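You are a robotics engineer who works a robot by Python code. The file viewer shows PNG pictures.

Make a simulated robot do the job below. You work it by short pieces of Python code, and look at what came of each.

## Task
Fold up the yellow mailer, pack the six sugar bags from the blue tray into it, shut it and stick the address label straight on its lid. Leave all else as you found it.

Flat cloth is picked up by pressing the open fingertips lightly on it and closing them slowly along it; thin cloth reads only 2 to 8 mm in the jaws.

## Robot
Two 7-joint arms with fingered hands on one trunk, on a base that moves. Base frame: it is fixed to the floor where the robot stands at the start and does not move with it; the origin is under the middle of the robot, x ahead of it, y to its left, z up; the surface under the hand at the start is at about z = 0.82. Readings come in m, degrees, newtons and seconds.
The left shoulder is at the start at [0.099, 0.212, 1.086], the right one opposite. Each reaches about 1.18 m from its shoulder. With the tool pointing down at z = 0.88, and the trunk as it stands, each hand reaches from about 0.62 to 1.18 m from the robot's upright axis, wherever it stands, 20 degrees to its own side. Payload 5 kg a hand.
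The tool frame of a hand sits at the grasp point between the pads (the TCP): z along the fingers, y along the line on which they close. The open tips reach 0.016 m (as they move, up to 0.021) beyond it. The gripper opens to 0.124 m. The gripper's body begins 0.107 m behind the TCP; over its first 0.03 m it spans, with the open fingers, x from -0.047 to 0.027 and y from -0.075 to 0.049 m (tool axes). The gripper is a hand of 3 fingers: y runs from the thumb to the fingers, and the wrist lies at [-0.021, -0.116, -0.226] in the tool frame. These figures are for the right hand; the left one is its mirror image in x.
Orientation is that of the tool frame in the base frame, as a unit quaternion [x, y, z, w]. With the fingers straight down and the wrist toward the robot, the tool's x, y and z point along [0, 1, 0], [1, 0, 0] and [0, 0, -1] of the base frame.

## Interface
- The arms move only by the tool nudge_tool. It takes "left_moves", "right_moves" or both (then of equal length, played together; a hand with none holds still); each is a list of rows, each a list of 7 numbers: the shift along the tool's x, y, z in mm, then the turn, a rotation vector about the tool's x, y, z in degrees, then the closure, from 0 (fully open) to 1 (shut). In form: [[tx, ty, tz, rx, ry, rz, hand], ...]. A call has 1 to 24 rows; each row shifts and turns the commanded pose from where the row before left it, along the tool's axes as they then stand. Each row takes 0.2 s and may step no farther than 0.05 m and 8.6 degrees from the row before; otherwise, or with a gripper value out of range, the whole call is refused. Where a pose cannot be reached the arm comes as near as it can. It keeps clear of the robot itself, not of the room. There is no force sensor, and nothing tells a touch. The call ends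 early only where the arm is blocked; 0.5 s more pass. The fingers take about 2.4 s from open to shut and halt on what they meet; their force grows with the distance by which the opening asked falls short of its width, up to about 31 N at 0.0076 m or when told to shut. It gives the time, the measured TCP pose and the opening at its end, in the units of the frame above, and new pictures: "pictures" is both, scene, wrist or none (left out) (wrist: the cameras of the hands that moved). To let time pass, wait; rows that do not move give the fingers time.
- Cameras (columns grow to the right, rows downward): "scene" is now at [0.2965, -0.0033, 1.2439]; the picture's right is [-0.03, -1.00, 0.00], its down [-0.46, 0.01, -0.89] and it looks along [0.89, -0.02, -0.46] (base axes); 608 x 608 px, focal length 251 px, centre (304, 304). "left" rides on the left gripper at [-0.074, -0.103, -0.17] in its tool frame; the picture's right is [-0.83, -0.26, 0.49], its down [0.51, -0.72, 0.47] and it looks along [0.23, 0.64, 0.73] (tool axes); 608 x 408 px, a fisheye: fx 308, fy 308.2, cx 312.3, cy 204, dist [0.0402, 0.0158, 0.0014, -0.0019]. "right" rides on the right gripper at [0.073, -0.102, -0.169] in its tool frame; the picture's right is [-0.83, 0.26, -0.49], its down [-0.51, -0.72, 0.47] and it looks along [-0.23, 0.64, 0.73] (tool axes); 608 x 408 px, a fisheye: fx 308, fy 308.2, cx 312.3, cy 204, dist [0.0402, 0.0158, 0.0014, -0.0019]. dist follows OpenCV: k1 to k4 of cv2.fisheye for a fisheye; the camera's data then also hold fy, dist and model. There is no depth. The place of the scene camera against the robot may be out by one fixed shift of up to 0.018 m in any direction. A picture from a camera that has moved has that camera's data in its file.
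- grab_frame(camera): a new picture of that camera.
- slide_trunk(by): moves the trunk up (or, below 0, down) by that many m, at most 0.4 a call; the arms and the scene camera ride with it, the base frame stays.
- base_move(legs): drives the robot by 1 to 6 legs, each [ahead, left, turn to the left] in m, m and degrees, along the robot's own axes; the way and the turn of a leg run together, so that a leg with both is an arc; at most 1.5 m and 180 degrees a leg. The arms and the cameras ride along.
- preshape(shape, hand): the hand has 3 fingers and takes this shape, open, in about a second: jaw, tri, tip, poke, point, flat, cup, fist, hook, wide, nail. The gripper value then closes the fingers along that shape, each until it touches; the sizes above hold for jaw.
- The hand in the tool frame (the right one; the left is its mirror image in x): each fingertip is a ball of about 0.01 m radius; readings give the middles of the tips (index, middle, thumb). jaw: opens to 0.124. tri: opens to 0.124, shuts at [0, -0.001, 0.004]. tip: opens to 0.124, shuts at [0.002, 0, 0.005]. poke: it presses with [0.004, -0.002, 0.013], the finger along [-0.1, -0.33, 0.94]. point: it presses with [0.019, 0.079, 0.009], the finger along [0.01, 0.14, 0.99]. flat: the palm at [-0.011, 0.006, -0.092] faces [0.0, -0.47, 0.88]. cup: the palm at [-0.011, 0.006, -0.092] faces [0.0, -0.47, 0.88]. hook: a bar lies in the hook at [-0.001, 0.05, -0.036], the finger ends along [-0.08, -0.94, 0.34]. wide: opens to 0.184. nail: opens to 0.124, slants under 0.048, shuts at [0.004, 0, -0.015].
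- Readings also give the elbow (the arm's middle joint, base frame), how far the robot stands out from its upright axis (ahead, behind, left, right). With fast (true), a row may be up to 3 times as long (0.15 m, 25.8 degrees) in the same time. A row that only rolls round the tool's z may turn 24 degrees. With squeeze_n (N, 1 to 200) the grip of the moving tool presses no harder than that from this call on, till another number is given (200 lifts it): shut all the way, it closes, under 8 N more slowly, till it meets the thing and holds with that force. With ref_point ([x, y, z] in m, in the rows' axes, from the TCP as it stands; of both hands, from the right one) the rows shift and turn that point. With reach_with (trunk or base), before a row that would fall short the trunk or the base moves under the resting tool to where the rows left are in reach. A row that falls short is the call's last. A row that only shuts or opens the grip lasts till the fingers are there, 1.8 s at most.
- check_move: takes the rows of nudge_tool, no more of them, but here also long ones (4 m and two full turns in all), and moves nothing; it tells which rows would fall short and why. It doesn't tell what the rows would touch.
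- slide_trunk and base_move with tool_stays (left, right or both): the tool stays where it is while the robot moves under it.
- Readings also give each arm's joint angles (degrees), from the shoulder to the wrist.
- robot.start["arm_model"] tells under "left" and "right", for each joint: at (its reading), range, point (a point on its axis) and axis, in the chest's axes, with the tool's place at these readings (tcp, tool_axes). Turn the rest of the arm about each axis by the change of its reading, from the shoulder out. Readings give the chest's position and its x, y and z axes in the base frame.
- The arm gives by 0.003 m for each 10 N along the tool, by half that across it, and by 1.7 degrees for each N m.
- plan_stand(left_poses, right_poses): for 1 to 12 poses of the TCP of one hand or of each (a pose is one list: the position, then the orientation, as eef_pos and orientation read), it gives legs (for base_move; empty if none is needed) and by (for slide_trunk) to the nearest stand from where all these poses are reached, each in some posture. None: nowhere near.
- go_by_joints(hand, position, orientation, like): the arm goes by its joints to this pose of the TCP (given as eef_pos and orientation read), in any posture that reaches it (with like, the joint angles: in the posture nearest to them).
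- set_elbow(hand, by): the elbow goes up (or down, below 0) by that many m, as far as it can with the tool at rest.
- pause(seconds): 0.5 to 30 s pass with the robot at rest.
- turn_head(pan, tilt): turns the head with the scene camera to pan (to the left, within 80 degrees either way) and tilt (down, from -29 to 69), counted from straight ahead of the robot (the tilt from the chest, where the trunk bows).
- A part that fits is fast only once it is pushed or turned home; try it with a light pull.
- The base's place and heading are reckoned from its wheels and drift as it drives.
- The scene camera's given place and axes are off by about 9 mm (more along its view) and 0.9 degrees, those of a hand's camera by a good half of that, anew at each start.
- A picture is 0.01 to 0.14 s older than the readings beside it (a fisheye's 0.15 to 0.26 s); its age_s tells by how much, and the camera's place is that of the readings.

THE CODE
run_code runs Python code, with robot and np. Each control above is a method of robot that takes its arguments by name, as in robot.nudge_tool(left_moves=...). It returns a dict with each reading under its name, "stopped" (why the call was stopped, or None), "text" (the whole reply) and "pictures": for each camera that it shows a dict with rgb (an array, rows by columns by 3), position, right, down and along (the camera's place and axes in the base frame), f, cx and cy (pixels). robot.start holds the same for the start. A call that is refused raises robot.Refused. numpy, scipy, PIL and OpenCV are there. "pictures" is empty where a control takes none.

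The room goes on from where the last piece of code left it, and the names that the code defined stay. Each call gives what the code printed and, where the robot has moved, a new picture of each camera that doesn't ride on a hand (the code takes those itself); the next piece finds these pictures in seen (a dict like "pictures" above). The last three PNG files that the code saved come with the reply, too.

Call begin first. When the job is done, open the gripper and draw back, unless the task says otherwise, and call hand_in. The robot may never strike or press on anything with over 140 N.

Request:
begin()

```text
The code runs in /workdir/runs/start0.
clock: 0.0
left_eef_pos: [0.6425, 0.433, 1.0145]
left_orientation: [0.707, 0.707, 0.0, -0.001]
left_width: 0.1236
left_shape: jaw
left_fingertips: [[-0.0093, 0.0708, 0.0041], [0.0159, 0.0716, 0.0051], [0.0001, -0.0724, 0.002]]
left_joint angles: [74.0, 56.6, 2.0, 121.3, 61.8, -108.9, 26.2]
left_elbow: [0.2868, 0.6116, 0.8983]
right_eef_pos: [0.7158, -0.1491, 1.041]
right_orientation: [0.707, 0.707, 0.0, 0.0]
right_width: 0.1235
right_shape: jaw
right_fingertips: [[0.0095, 0.0713, 0.0042], [-0.0167, 0.0721, 0.0053], [0.0002, -0.0716, 0.002]]
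right_joint angles: [104.9, 35.9, -37.6, 118.3, 52.3, -115.2, 52.0]
right_elbow: [0.4808, -0.4748, 0.9686]
trunk travel left (down, up): [-0.275, 0.288]
robot x, y, heading: [0.0016, -0.0012, -0.0]
stands out: [0.811, 0.297, 0.707, 0.568]
chest position: [0.0827, -0.0001, 1.0981]
chest axes: [[0.8074, 0.0, -0.59], [0.0, 1.0, 0.0], [0.59, 0.0, 0.8074]]
head pan, tilt: [-1.6, 27.4]
at 0 s; pictures: scene
```

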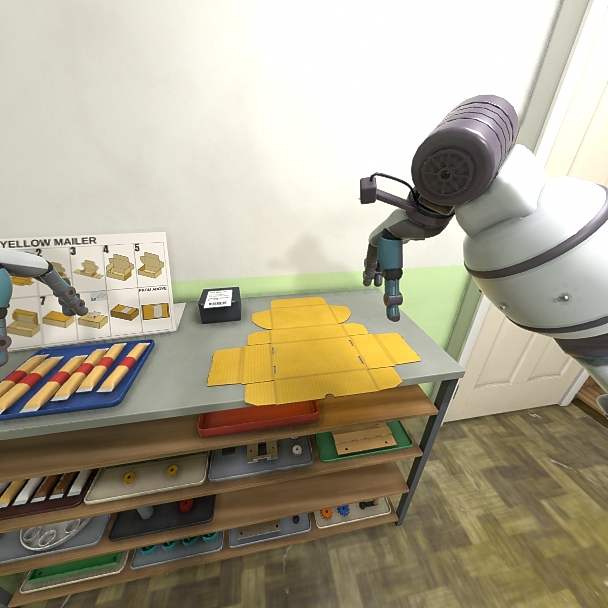

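```python
from PIL import Image
import numpy as np, cv2, json
print({k:(v if k not in('pictures','text') else '...') for k,v in robot.start.items()})
for c in ['left','right']:
    r=robot.grab_frame(camera=c)
    p=r['pictures'][c]
    print({k:v for k,v in p.items() if k!='rgb'})
    Image.fromarray(p['rgb']).resize((1216,816),Image.LANCZOS).save(f'{c}.png')
p=robot.start['pictures']['scene']
print({k:v for k,v in p.items() if k!='rgb'})
Image.fromarray(p['rgb'][200:440,0:460]).resize((1840,960),Image.LANCZOS).save('scene.png')
```

```text
{'stopped': None, 'text': '...', 'clock': 0.0, 'left_eef_pos': [0.6425, 0.433, 1.0145], 'left_orientation': [0.707, 0.707, 0.0, -0.001], 'left_width': 0.1236, 'left_shape': 'jaw', 'left_fingertips': [[-0.0093, 0.0708, 0.0041], [0.0159, 0.0716, 0.0051], [0.0001, -0.0724, 0.002]], 'left_joint angles': [74.0, 56.6, 2.0, 121.3, 61.8, -108.9, 26.2], 'left_elbow': [0.2868, 0.6116, 0.8983], 'right_eef_pos': [0.7158, -0.1491, 1.041], 'right_orientation': [0.707, 0.707, 0.0, 0.0], 'right_width': 0.1235, 'right_shape': 'jaw', 'right_fingertips': [[0.0095, 0.0713, 0.0042], [-0.0167, 0.0721, 0.0053], [0.0002, -0.0716, 0.002]], 'right_joint angles': [104.9, 35.9, -37.6, 118.3, 52.3, -115.2, 52.0], 'right_elbow': [0.4808, -0.4748, 0.9686], 'trunk travel left (down, up)': [-0.275, 0.288], 'robot x, y, heading': [0.0016, -0.0012, -0.0], 'stands out': [0.811, 0.297, 0.707, 0.568], 'chest position': [0.0827, -0.0001, 1.0981], 'chest axes': [[0.8074, 0.0, -0.59], [0.0, 1.0, 0.0], [0.59, 0.0, 0.8074]], 'head pan, tilt': [-1.6, 27.4], 'pictures': '...', 'arm_model': {'left': {'at': [74.0, 56.58, 1.99, 121.29, 61.78, -108.89, 26.2], 'range': [[-66.0, 170.0], [-23.0, 147.0], [-147.0, 147.0], [2.0, 144.0], [-164.0, 164.0], [-115.0, 115.0], [-172.0, 172.0]],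 'point': [[0.02, 0.1279, 0.0], [0.02, 0.2117, 0.0], [0.096, 0.3315, -0.0218], [0.2822, 0.6117, -0.0378], [0.2941, 0.5787, 0.1037], [0.2751, 0.4535, 0.3759], [0.3277, 0.4535, 0.36]], 'axis': [[0.0, -1.0, 0.0], [0.2757, 0.0, 0.9613], [-0.5294, -0.8347, 0.1518], [0.8114, -0.5504, -0.1966], [0.0633, 0.4171, -0.9066], [-0.1284, -0.8975, -0.4219], [-0.9569, 0.0003, 0.2904]], 'slides': [False, False, False, False, False, False, False], 'tcp': [0.5015, 0.432, 0.262], 'tool_axes': [[0.0002, 1.0, -0.0006], [0.8078, 0.0002, 0.5894], [0.5894, -0.0006, -0.8078]]}, 'right': {'at': [104.86, 35.95, -37.59, 118.33, 52.31, -115.16, 52.01], 'range': [[-66.0, 170.0], [-23.0, 147.0], [-147.0, 147.0], [2.0, 144.0], [-164.0, 164.0], [-115.0, 115.0], [-172.0, 172.0]], 'point': [[0.02, -0.128, 0.0], [0.02, -0.2117, 0.0], [0.1323, -0.296, 0.0298], [0.3995, -0.4748, 0.1301], [0.392, -0.3842, 0.244], [0.3182, -0.17, 0.4412], [0.3709, -0.17, 0.4252]], 'axis': [[0.0, -1.0, 0.0], [0.2564, 0.0, -0.9666], [0.7825, -0.587, 0.2076], [-0.606, -0.6415, 0.4704], [-0.2455, 0.7133, 0.6564], [0.2282, -0.6156, 0.7543], [0.9571, -0.0001, -0.2897]], 'slides': [False, False, False, False, False, False, False], 'tcp': [0.5448, -0.1487, 0.3274], 'tool_axes': [[0.0001, 1.0, 0.0001], [0.8074, -0.0001, 0.5901], [0.5901, 0.0, -0.8074]]}}}
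{'position': array([0.5402, 0.3581, 1.1844]), 'right': array([-0.2615, -0.8313, -0.4905]), 'down': array([-0.7206,  0.5062, -0.4737]), 'along': array([ 0.6422,  0.2296, -0.7313]), 'f': 308.0, 'cx': 312.3, 'cy': 204.0, 'fy': 308.2, 'dist': array([ 0.0402,  0.0158,  0.0014, -0.0019]), 'model': 'fisheye', 'age_s': 0.217}
{'position': array([ 0.6141, -0.0754,  1.2073]), 'right': array([ 0.2619, -0.8301,  0.4921]), 'down': array([-0.7211, -0.5073, -0.4718]), 'along': array([ 0.6414, -0.2313, -0.7315]), 'f': 308.0, 'cx': 312.3, 'cy': 204.0, 'fy': 308.2, 'dist': array([ 0.0402,  0.0158,  0.0014, -0.0019]), 'model': 'fisheye', 'age_s': 0.252}
{'position': array([ 0.2965, -0.0033,  1.2439]), 'right': array([-0.0276, -0.9996,  0.    ]), 'down': array([-0.4599,  0.0127, -0.8879]), 'along': array([ 0.8876, -0.0245, -0.46  ]), 'f': 251.1, 'cx': 304.0, 'cy': 304.0, 'age_s': 0.042}
at 0 s; pictures: left.png, right.png, scene.png
```

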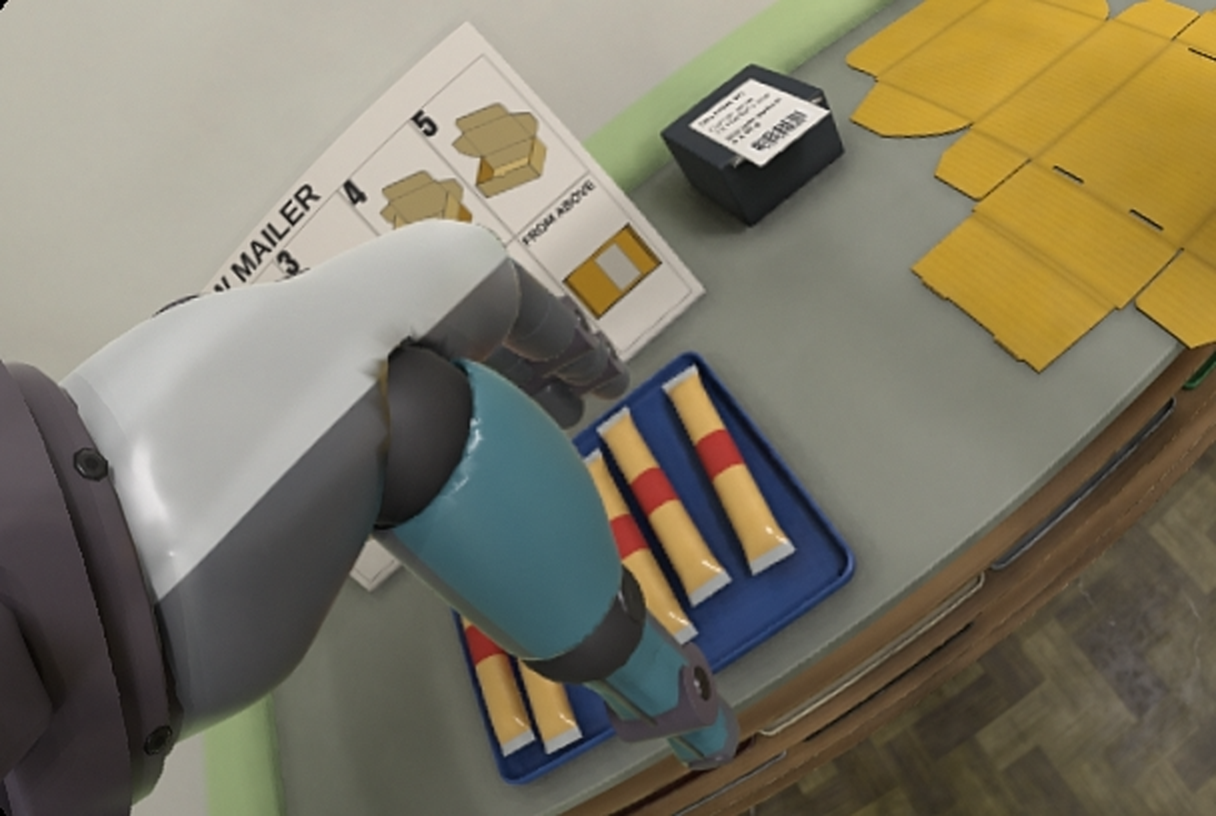

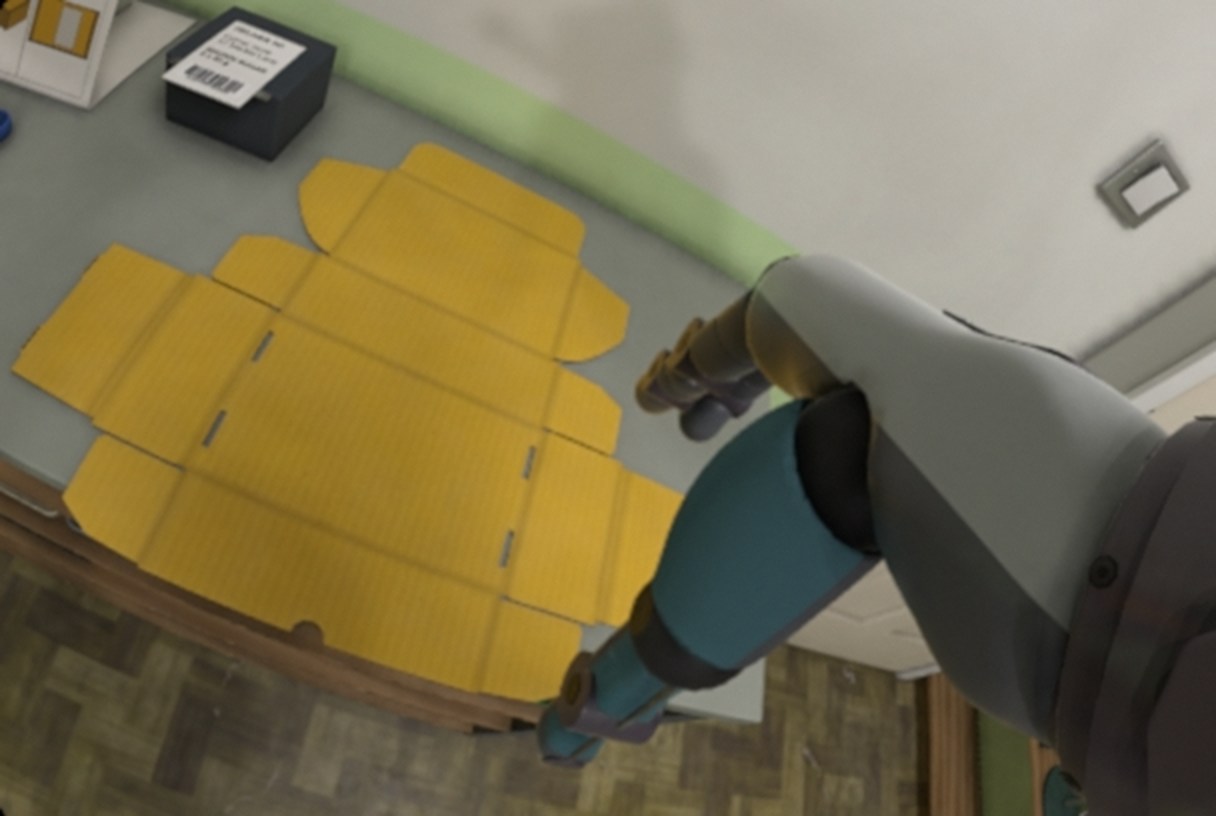

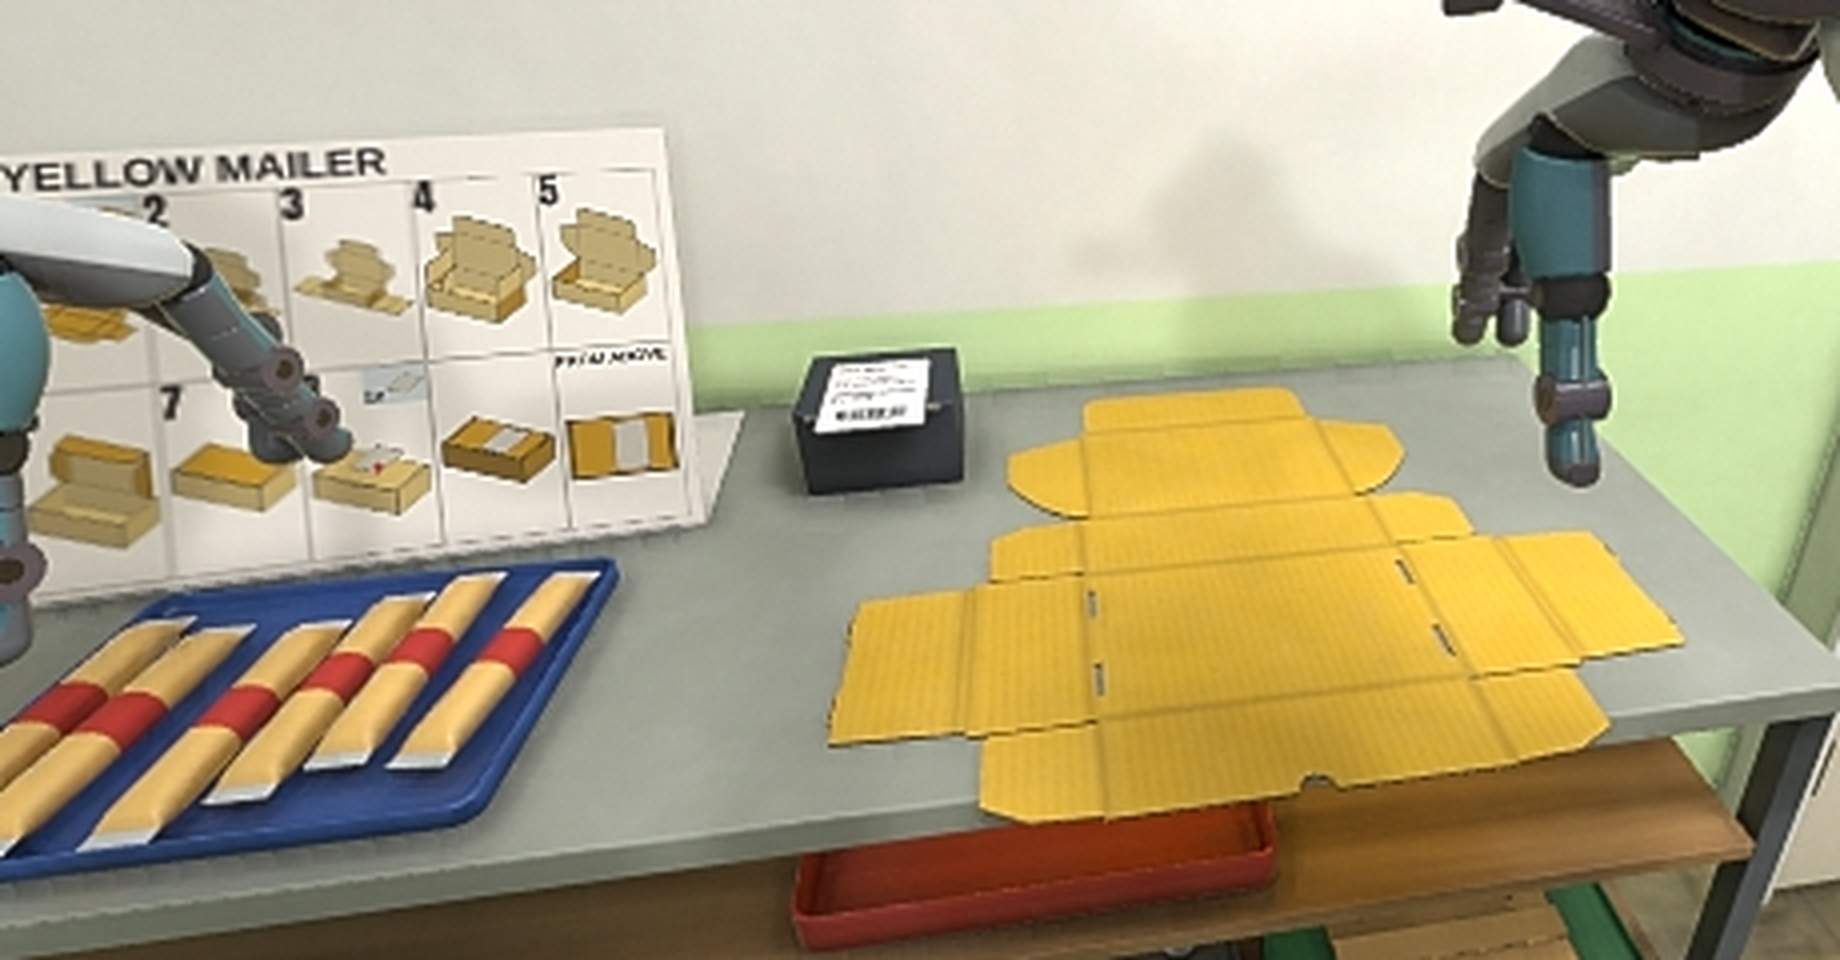

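```python
import time, os
src = r'''
import numpy as np, cv2, time
from PIL import Image, ImageDraw
from scipy.spatial.transform import Rotation as Rot, Slerp
np.set_printoptions(precision=4, suppress=True, linewidth=150)
S={}
def upd(r):
    for k,v in r.items():
        if k not in ('pictures','text'): S[k]=v
    if r.get('stopped'): print('STOPPED:',r['stopped'])
    return r
def pose(h): return np.array(S[h+'_eef_pos'],float), Rot.from_quat(S[h+'_orientation'])
def ray(p,u,v):
    if p.get('model')=='fisheye':
        K=np.array([[p['f'],0,p['cx']],[0,p['fy'],p['cy']],[0,0,1.]])
        xd=(u-p['cx'])/p['f']; yd=(v-p['cy'])/p['fy']; td=np.hypot(xd,yd); k=p['dist']; t=td
        for i in range(20):
            f=t*(1+k[0]*t**2+k[1]*t**4+k[2]*t**6+k[3]*t**8)-td
            df=1+3*k[0]*t**2+5*k[1]*t**4+7*k[2]*t**6+9*k[3]*t**8
            t-=f/df
        s=np.sin(t)/max(td,1e-9); d=np.array([xd*s,yd*s,np.cos(t)])
    else:
        d=np.array([(u-p['cx'])/p['f'],(v-p['cy'])/p['f'],1.])
    d=d[0]*np.array(p['right'])+d[1]*np.array(p['down'])+d[2]*np.array(p['along'])
    return np.array(p['position'],float), d/np.linalg.norm(d)
def onz(p,u,v,z):
    o,d=ray(p,u,v); return o+d*(z-o[2])/d[2]
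def proj(p,P):
    P=np.asarray(P,float); D=P-np.array(p['position'])
    x=D@np.array(p['right']); y=D@np.array(p['down']); z=D@np.array(p['along'])
    if p.get('model')=='fisheye':
        r=np.hypot(x,y); t=np.arctan2(r,z); k=p['dist']
        td=t*(1+k[0]*t**2+k[1]*t**4+k[2]*t**6+k[3]*t**8); s=td/np.maximum(r,1e-9)
        return np.stack([p['cx']+p['f']*x*s,p['cy']+p['fy']*y*s],-1)
    return np.stack([p['cx']+p['f']*x/z,p['cy']+p['f']*y/z],-1)
def tri(obs):
    A=np.zeros((3,3)); b=np.zeros(3); rs=[]
    for p,u,v in obs:
        o,d=ray(p,u,v); M=np.eye(3)-np.outer(d,d); A+=M; b+=M@o; rs.append((o,M))
    X=np.linalg.solve(A,b); return X,[float(np.linalg.norm(M@(X-o))) for o,M in rs]
def grab(c):
    r=robot.grab_frame(camera=c); upd(r); return r['pictures'][c]
def save(p,name,box=None,s=2):
    a=p['rgb'] if isinstance(p,dict) else p
    if box: a=a[box[1]:box[3],box[0]:box[2]]
    im=Image.fromarray(np.ascontiguousarray(a)); im=im.resize((int(im.width*s),int(im.height*s)),Image.LANCZOS); im.save(name+'.png'); return im
def ortho(p,z,xr,yr,res=0.0005):
    xs=np.arange(xr[1],xr[0],-res); ys=np.arange(yr[1],yr[0],-res)
    X,Y=np.meshgrid(xs,ys,indexing='ij'); P=np.stack([X,Y,np.full_like(X,z)],-1)
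    uv=proj(p,P).astype(np.float32)
    return cv2.remap(p['rgb'],uv[...,0],uv[...,1],cv2.INTER_CUBIC)
def grid(a,xr,yr,res,step=0.05):
    im=Image.fromarray(a); d=ImageDraw.Draw(im)
    for x in np.arange(np.ceil(xr[0]/step)*step,xr[1],step):
        r=(xr[1]-x)/res; d.line([(0,r),(12,r)],fill=(255,0,0)); d.text((14,r-5),'%.2f'%x,fill=(255,0,0))
        for y in np.arange(np.ceil(yr[0]/step)*step,yr[1],step):
            c=(yr[1]-y)/res; d.line([(c-3,r),(c+3,r)],fill=(255,0,0)); d.line([(c,r-3),(c,r+3)],fill=(255,0,0))
    for y in np.arange(np.ceil(yr[0]/step)*step,yr[1],step):
        c=(yr[1]-y)/res; d.line([(c,0),(c,12)],fill=(255,0,0)); d.text((c-10,14),'%.2f'%y,fill=(255,0,0))
    return im
def virt(p,target,f=900,size=(1000,800),up=(0,0,1)):
    o=np.array(p['position']); a=np.array(target)-o; a/=np.linalg.norm(a)
    r=np.cross(a,up); r/=np.linalg.norm(r); dn=np.cross(a,r)
    U,V=np.meshgrid(np.arange(size[0]),np.arange(size[1]))
    P=o+a+((U-size[0]/2)/f)[...,None]*r+((V-size[1]/2)/f)[...,None]*dn
    uv=proj(p,P).astype(np.float32)
    return dict(rgb=cv2.remap(p['rgb'],uv[...,0],uv[...,1],cv2.INTER_CUBIC),position=o,right=r,down=dn,along=a,f=f,cx=size[0]/2,cy=size[1]/2)
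'''
open('/workdir/h1.py','w').write(src)
exec(src)
upd(robot.start)
r=upd(robot.turn_head(pan=30,tilt=25))
save(r['pictures']['scene'],'s',s=2)
print(r['text'])
```

```text
clock: 1.4
left_eef_pos: [0.6425, 0.433, 1.0145]
left_orientation: [0.707, 0.707, 0.0, -0.001]
left_width: 0.1236
left_shape: jaw
left_fingertips: [[-0.0093, 0.0708, 0.0041], [0.0159, 0.0716, 0.0051], [0.0001, -0.0724, 0.002]]
left_joint angles: [74.0, 56.6, 2.0, 121.3, 61.8, -108.9, 26.2]
left_elbow: [0.2868, 0.6116, 0.8983]
right_eef_pos: [0.7158, -0.1491, 1.041]
right_orientation: [0.707, 0.707, 0.0, 0.0]
right_width: 0.1237
right_shape: jaw
right_fingertips: [[0.0095, 0.0713, 0.0042], [-0.0167, 0.0721, 0.0053], [0.0002, -0.0716, 0.002]]
right_joint angles: [104.9, 35.9, -37.6, 118.3, 52.3, -115.2, 52.0]
right_elbow: [0.4808, -0.4748, 0.9686]
trunk travel left (down, up): [-0.275, 0.288]
robot x, y, heading: [0.0016, -0.0012, -0.0]
stands out: [0.811, 0.297, 0.707, 0.568]
chest position: [0.0827, -0.0001, 1.0981]
chest axes: [[0.8074, 0.0, -0.59], [0.0, 1.0, 0.0], [0.59, 0.0, 0.8074]]
head pan, tilt: [30.0, 25.0]
at 1 s; pictures: scene, s.png
```

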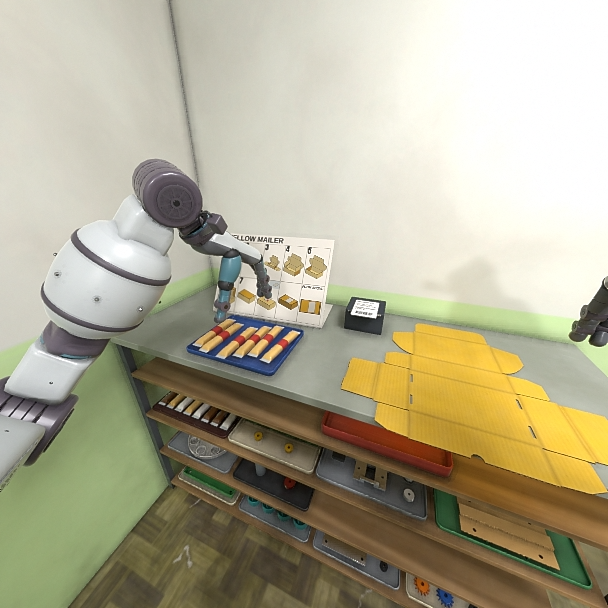

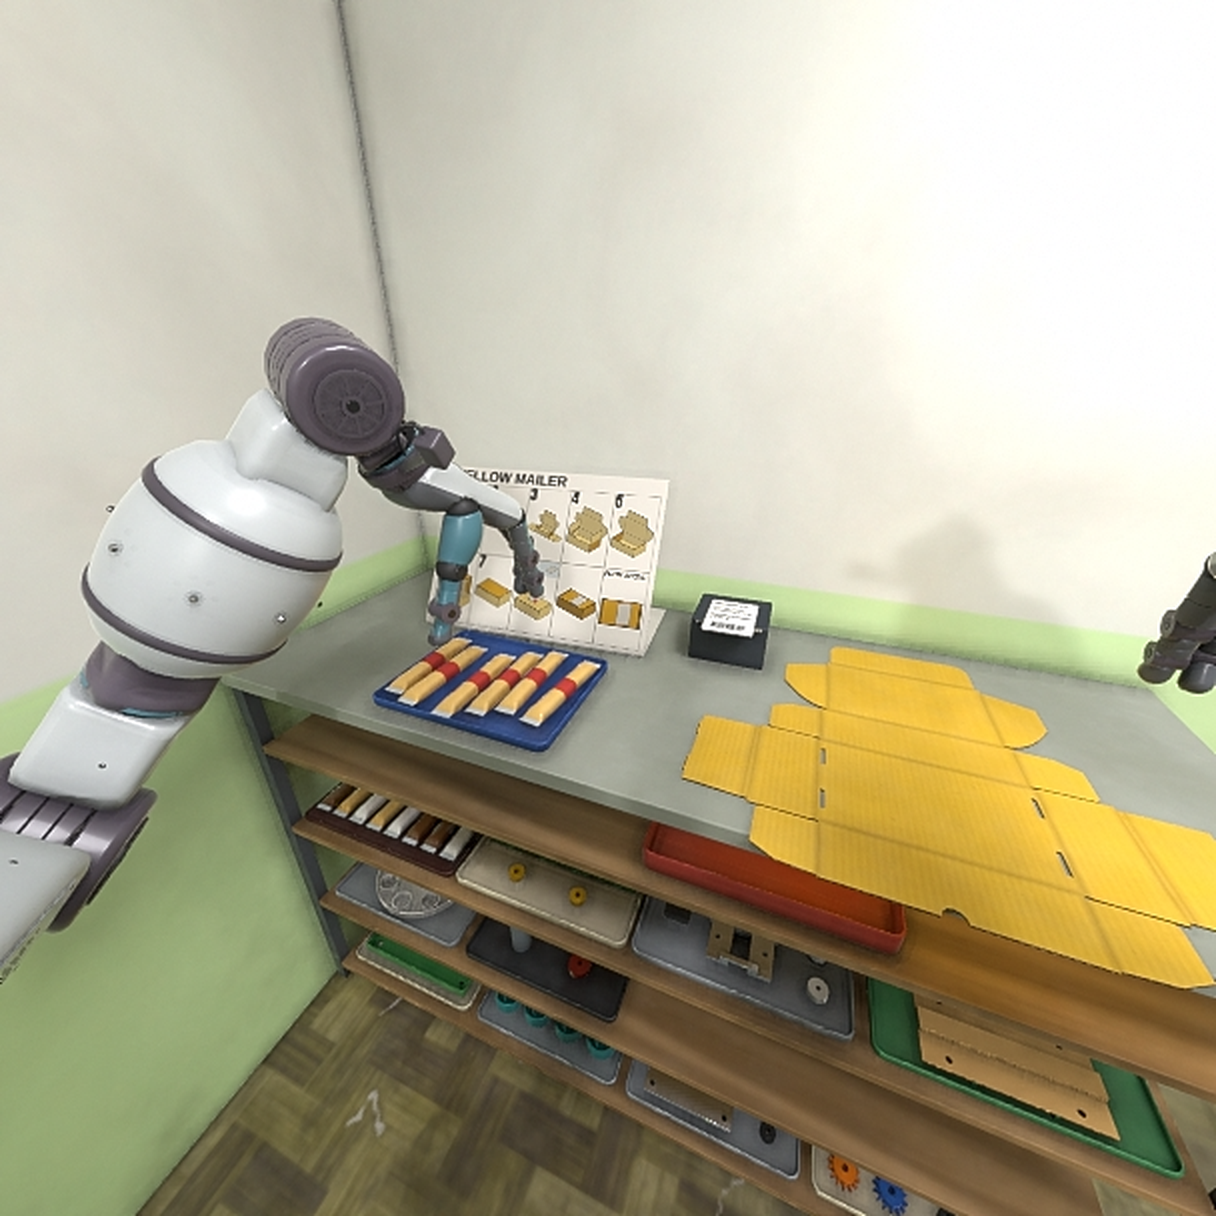

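```python
pS0=robot.start['pictures']['scene']
pR0=grab('right'); pL0=grab('left')
xr=(0.55,1.15); yr=(-0.45,0.75)
grid(ortho(pS0,0.822,xr,yr,0.0008),xr,yr,0.0008).save('o1.png')
grid(ortho(pR0,0.822,xr,yr,0.0008),xr,yr,0.0008).save('o2.png')
grid(ortho(pL0,0.822,xr,yr,0.0008),xr,yr,0.0008).save('o3.png')
```

```text
at 1 s; pictures: o1.png, o2.png, o3.png
```

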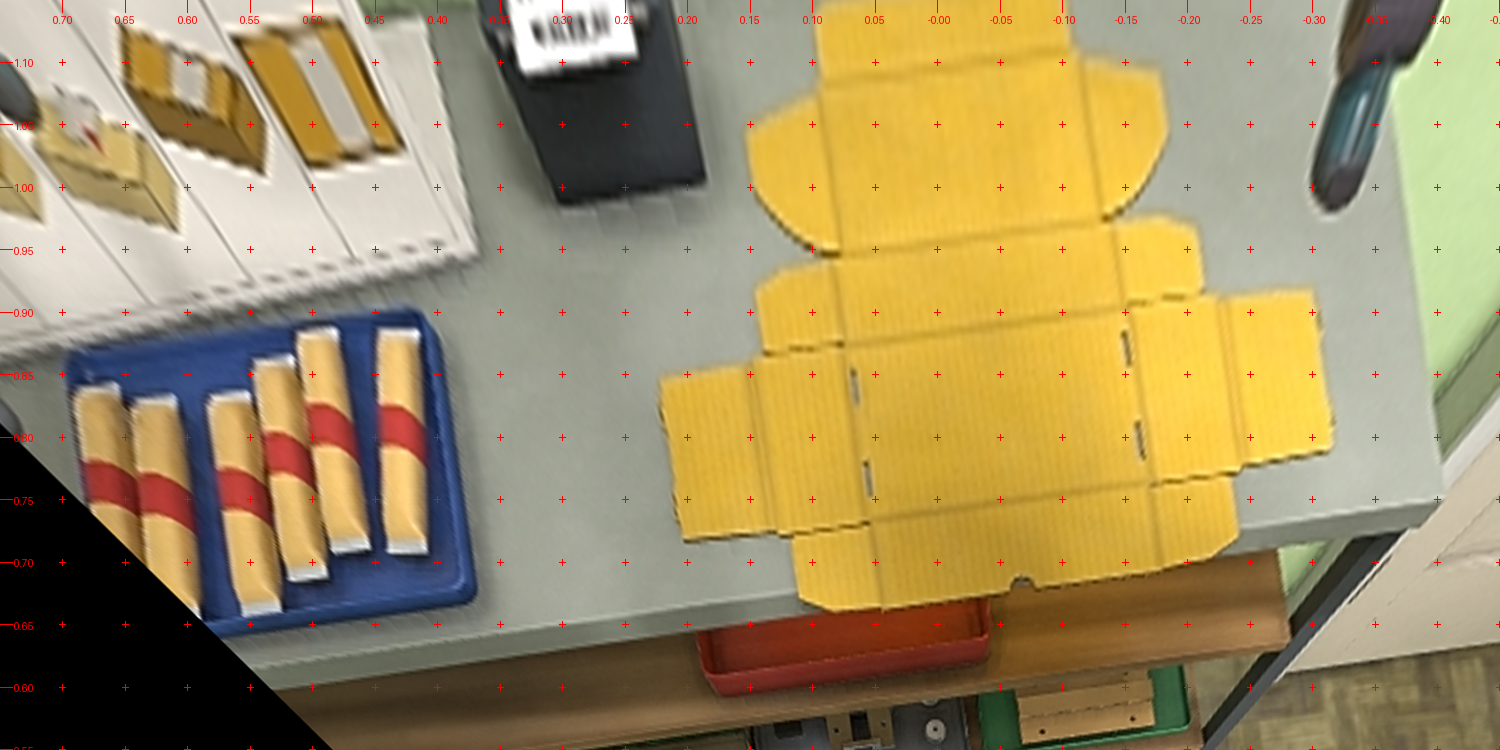

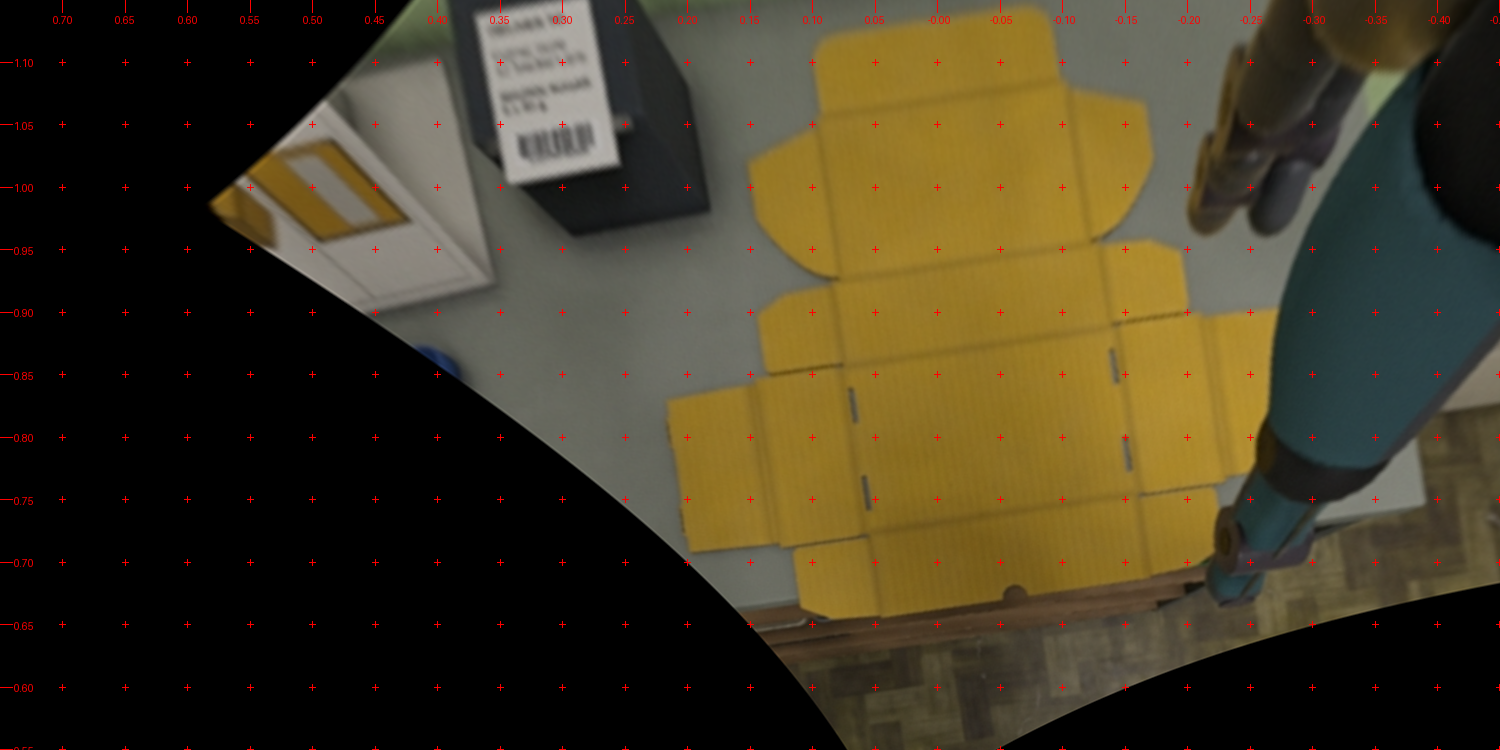

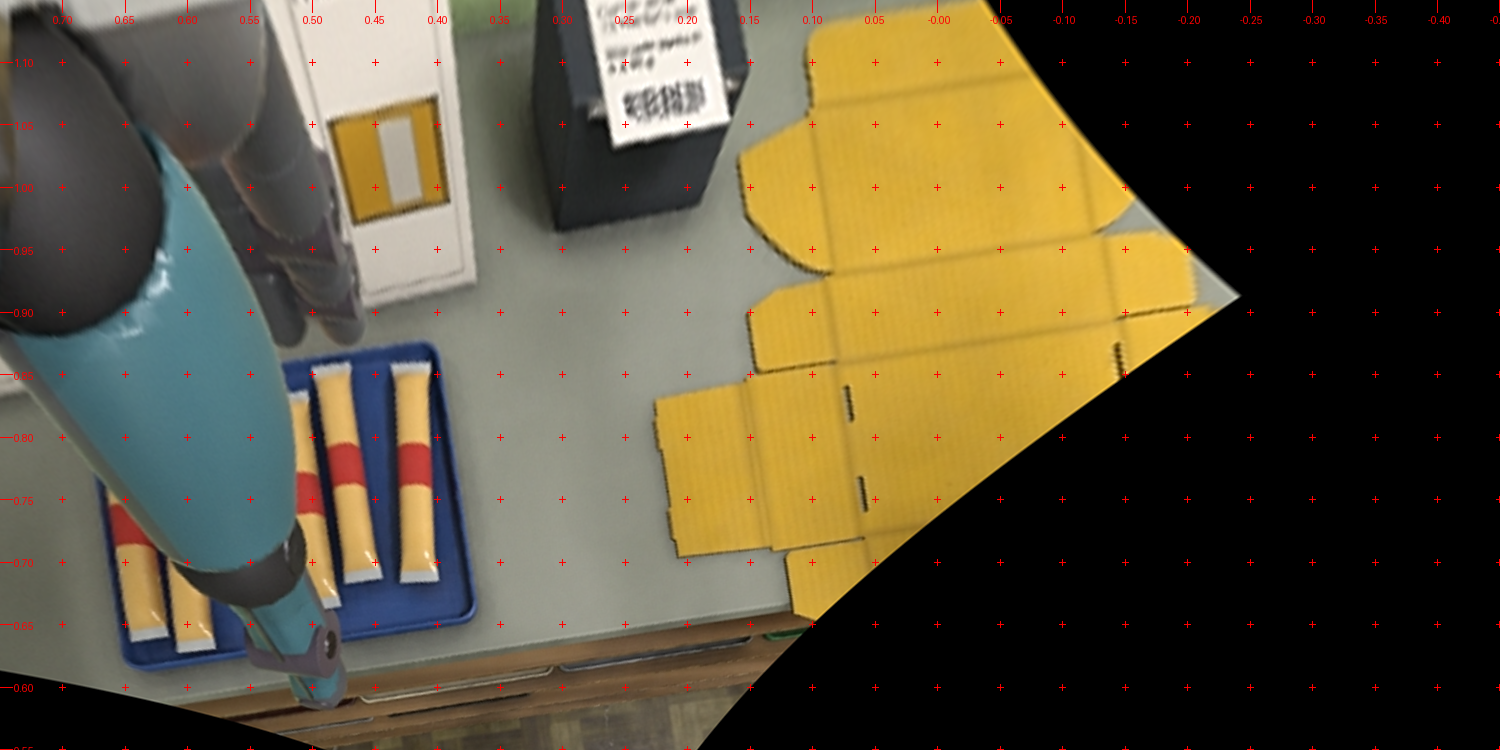

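```python
src2=r'''
RD=Rot.from_matrix(np.array([[0,1,0],[1,0,0],[0,0,-1.]]).T)
def Rz(a): return Rot.from_euler('z',a,degrees=True)
def Ry(a): return Rot.from_euler('y',a,degrees=True)
def Rx(a): return Rot.from_euler('x',a,degrees=True)
CMD={}; GR={'left':0.,'right':0.}
def sync(h=None):
    for hh in ([h] if h else ['left','right']): CMD[hh]=pose(hh)
def interp(a,b,n):
    (p0,r0),(p1,r1)=a,b; dv=(r0.inv()*r1).as_rotvec()
    return [(p0+(p1-p0)*(i/n), r0*Rot.from_rotvec(dv*i/n)) for i in range(1,n+1)]
def nsteps(a,b,ds,da):
    return max(1,int(np.ceil(np.linalg.norm(b[0]-a[0])/ds-1e-6)),int(np.ceil(np.degrees((a[1].inv()*b[1]).magnitude())/da-1e-6)))
def torows(cur,ps,gs):
    rows=[]
    for (p,r),g in zip(ps,gs):
        t=cur[1].inv().apply(p-cur[0])*1000; w=np.degrees((cur[1].inv()*r).as_rotvec())
        rows.append([float(x) for x in t]+[float(x) for x in w]+[float(g)]); cur=(p,r)
    return rows
def plan(L=None,R=None,ds=0.03,da=6):
    W={h:w for h,w in (('left',L),('right',R)) if w is not None}
    n=max(len(w) for w in W.values())
    cur={h:CMD[h] for h in W}; g={h:GR[h] for h in W}
    P={h:[] for h in W}; G={h:[] for h in W}
    for i in range(n):
        tg={}
        for h,w in W.items():
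            if i<len(w):
                e=w[i]; tg[h]=(np.array(e[0],float) if e[0] is not None else cur[h][0], e[1] if e[1] is not None else cur[h][1])
                if len(e)>2 and e[2] is not None: g[h]=e[2]
            else: tg[h]=cur[h]
        k=max(nsteps(cur[h],tg[h],ds,da) for h in W)
        for h in W:
            P[h]+=interp(cur[h],tg[h],k); G[h]+=[g[h]]*k; cur[h]=tg[h]
    return P,G
def chk(L=None,R=None):
    P,G=plan(L,R,ds=0.5,da=60)
    r=robot.check_move(**{h+'_moves':torows(CMD[h],P[h],G[h]) for h in P}); print(r['text'][:900]); return r
def mv(L=None,R=None,ds=0.03,da=6,quiet=False,**kw):
    P,G=plan(L,R,ds,da); n=len(next(iter(P.values()))); r=None
    for i in range(0,n,24):
        a={h+'_moves':torows(CMD[h],P[h][i:i+24],G[h][i:i+24]) for h in P}
        r=robot.nudge_tool(**a,**kw); upd(r)
        for h in P: CMD[h]=P[h][i:i+24][-1]; GR[h]=G[h][i:i+24][-1]
        if r.get('stopped'):
            print(r['text'][:600]); 
            for h in P: 
                p,q=pose(h); print(h,'err',(p-CMD[h][0])*1000); sync(h)
            return False
    if not quiet:
        for h in P:
            p,q=pose(h); print(h,p,'err mm',np.round((p-CMD[h][0])*1000,1),'deg',np.round(np.degrees((q*CMD[h][1].inv()).as_rotvec()),1),'w',S[h+'_width'],'q',S[h+'_joint angles'])
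    return True
'''
open('/workdir/h2.py','w').write(src2)
exec(src2); sync()
p=seen['scene'] if 'scene' in seen else r['pictures']['scene']
p=r['pictures']['scene']
for n,uv in dict(tl_front=(109,339),tl_back=(212,287),card_bl=(214,312),card_br=(321,328)).items(): print(n,onz(p,*uv,0.82))
print(tri([(pS0,165.5,232.3),(pL0,233.5,11)]))
print(tri([(pS0,175,331),(pL0,352.5,146.5),(pR0,44.5,53.5)]))
Rl=Rz(25)*Ry(-25)*RD
chk(L=[([0.70,0.60,1.0],Rl)])
```

```text
tl_front [0.5521 0.9171 0.82  ]
tl_back [1.0264 0.9924 0.82  ]
card_bl [0.8466 0.7794 0.82  ]
card_br [0.9424 0.3754 0.82  ]
(array([1.1089, 0.4082, 1.077 ]), [0.004562177506378529, 0.004562177506378553])
(array([0.9342, 0.3675, 0.8174]), [0.009174586118069246, 0.0059503304179041, 0.004585590544046365])
every row is in reach
left fingertips at the last pose, as now bent (base frame): [[0.763, 0.619, 1.025], [0.753, 0.642, 1.024], [0.641, 0.572, 0.967]]
at 1 s; pictures: scene
```

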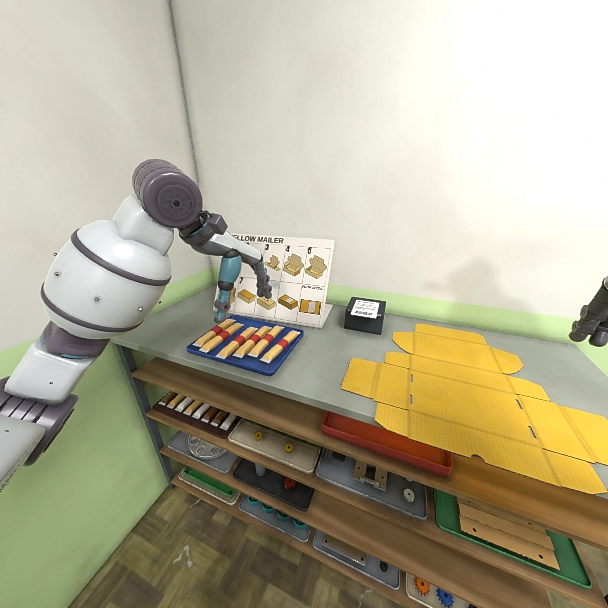

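```python
Rl=Rz(35)*Ry(-20)*RD
mv(L=[([0.74,0.64,0.98],Rl)])
print(S['left_elbow'])
pc=grab('left'); save(pc,'l',s=2)
v=virt(pc,[0.98,0.58,0.95],f=1100,size=(1500,1000)); save(v,'v',s=1)
```

```text
left [0.74   0.6403 0.978 ] err mm [ 0.   0.3 -2. ] deg [-0.3  0.2 -0. ] w 0.1237 q [59.6, 63.2, 4.4, 109.8, 30.7, -85.0, 42.0]
[0.2129, 0.6428, 0.9079]
at 3 s; pictures: scene, l.png, v.png
```

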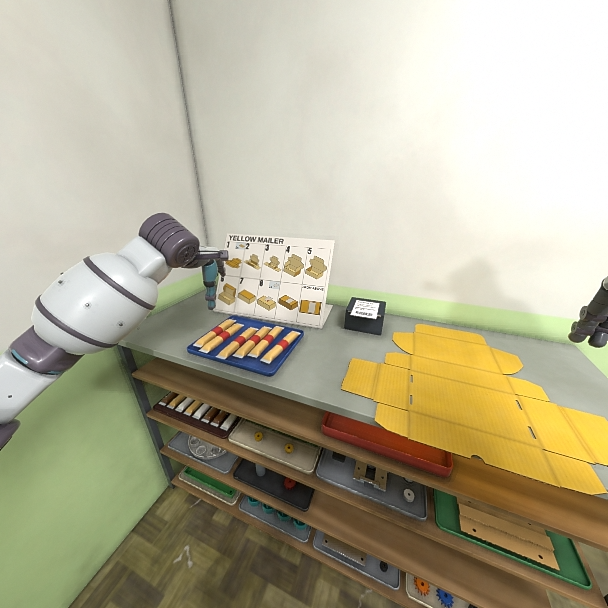

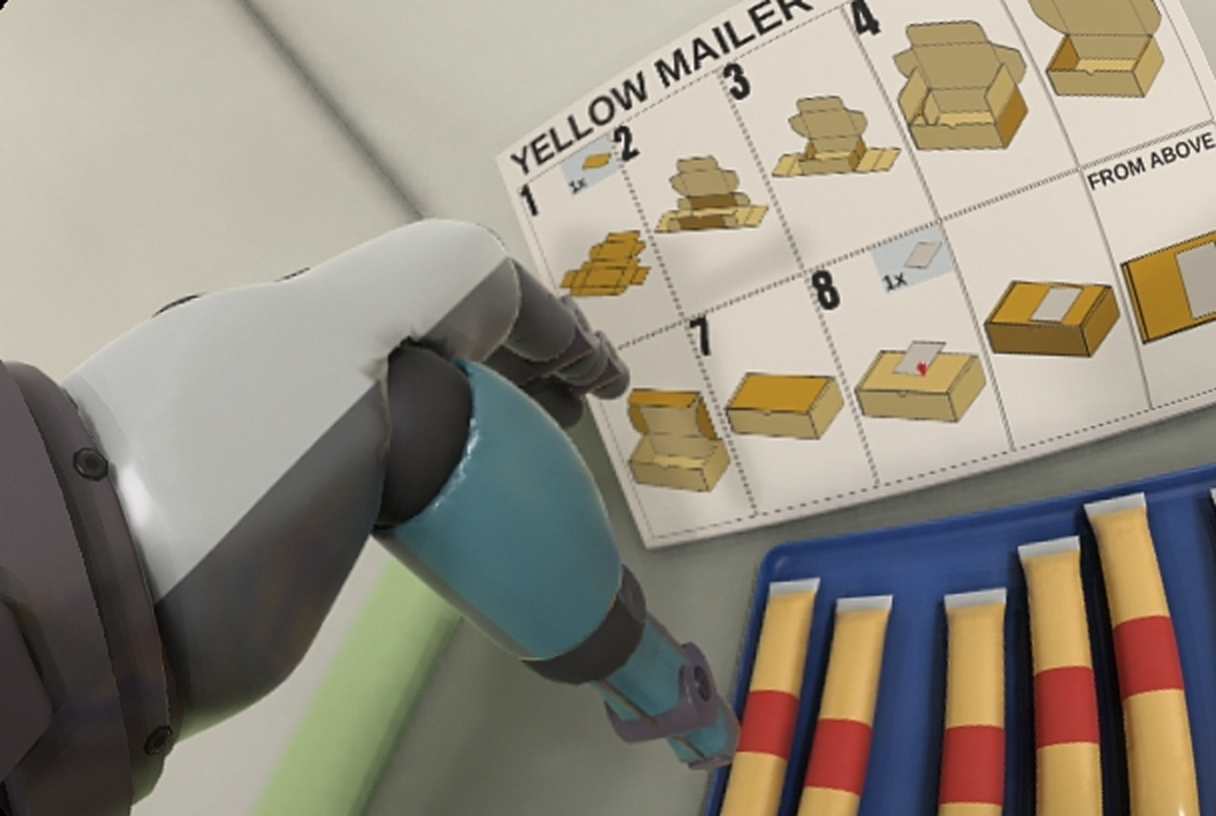

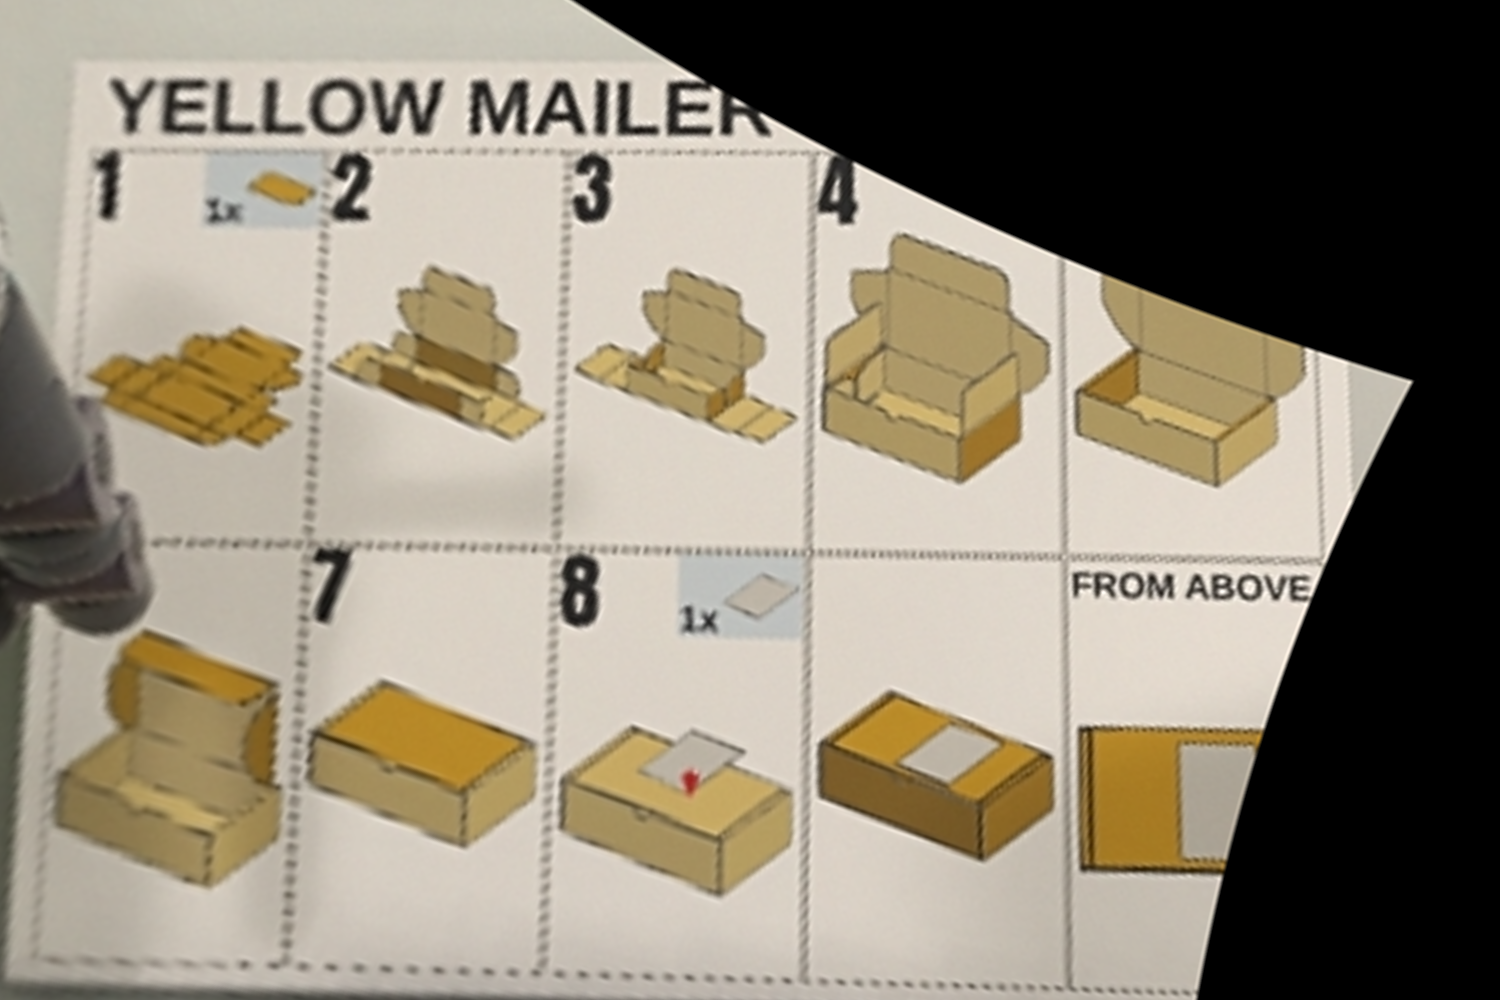

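```python
Rl=Rz(30)*Ry(-22)*RD
mv(L=[([0.82,0.50,0.98],Rl)])
pc2=grab('left')
v=virt(pc2,[1.0,0.49,0.95],f=1000,size=(1300,1000)); save(v,'v',s=1)
Rl=Rz(15)*Ry(-5)*RD
mv(L=[([0.80,0.46,1.0],Rl),([0.90,0.30,0.96],Rl)])
pc3=grab('left'); save(pc3,'l',s=2)
```

```text
left [0.8208 0.4958 0.98  ] err mm [ 0.8 -4.2  0. ] deg [-0.   0.   0.2] w 0.1237 q [78.0, 51.5, -15.0, 110.2, 20.5, -90.8, 44.1]
left [0.9007 0.2995 0.9592] err mm [ 0.7 -0.5 -0.8] deg [-0.2 -0.   0. ] w 0.1237 q [95.0, 33.6, -28.6, 94.8, 28.7, -99.1, 36.8]
at 8 s; pictures: scene, v.png, l.png
```

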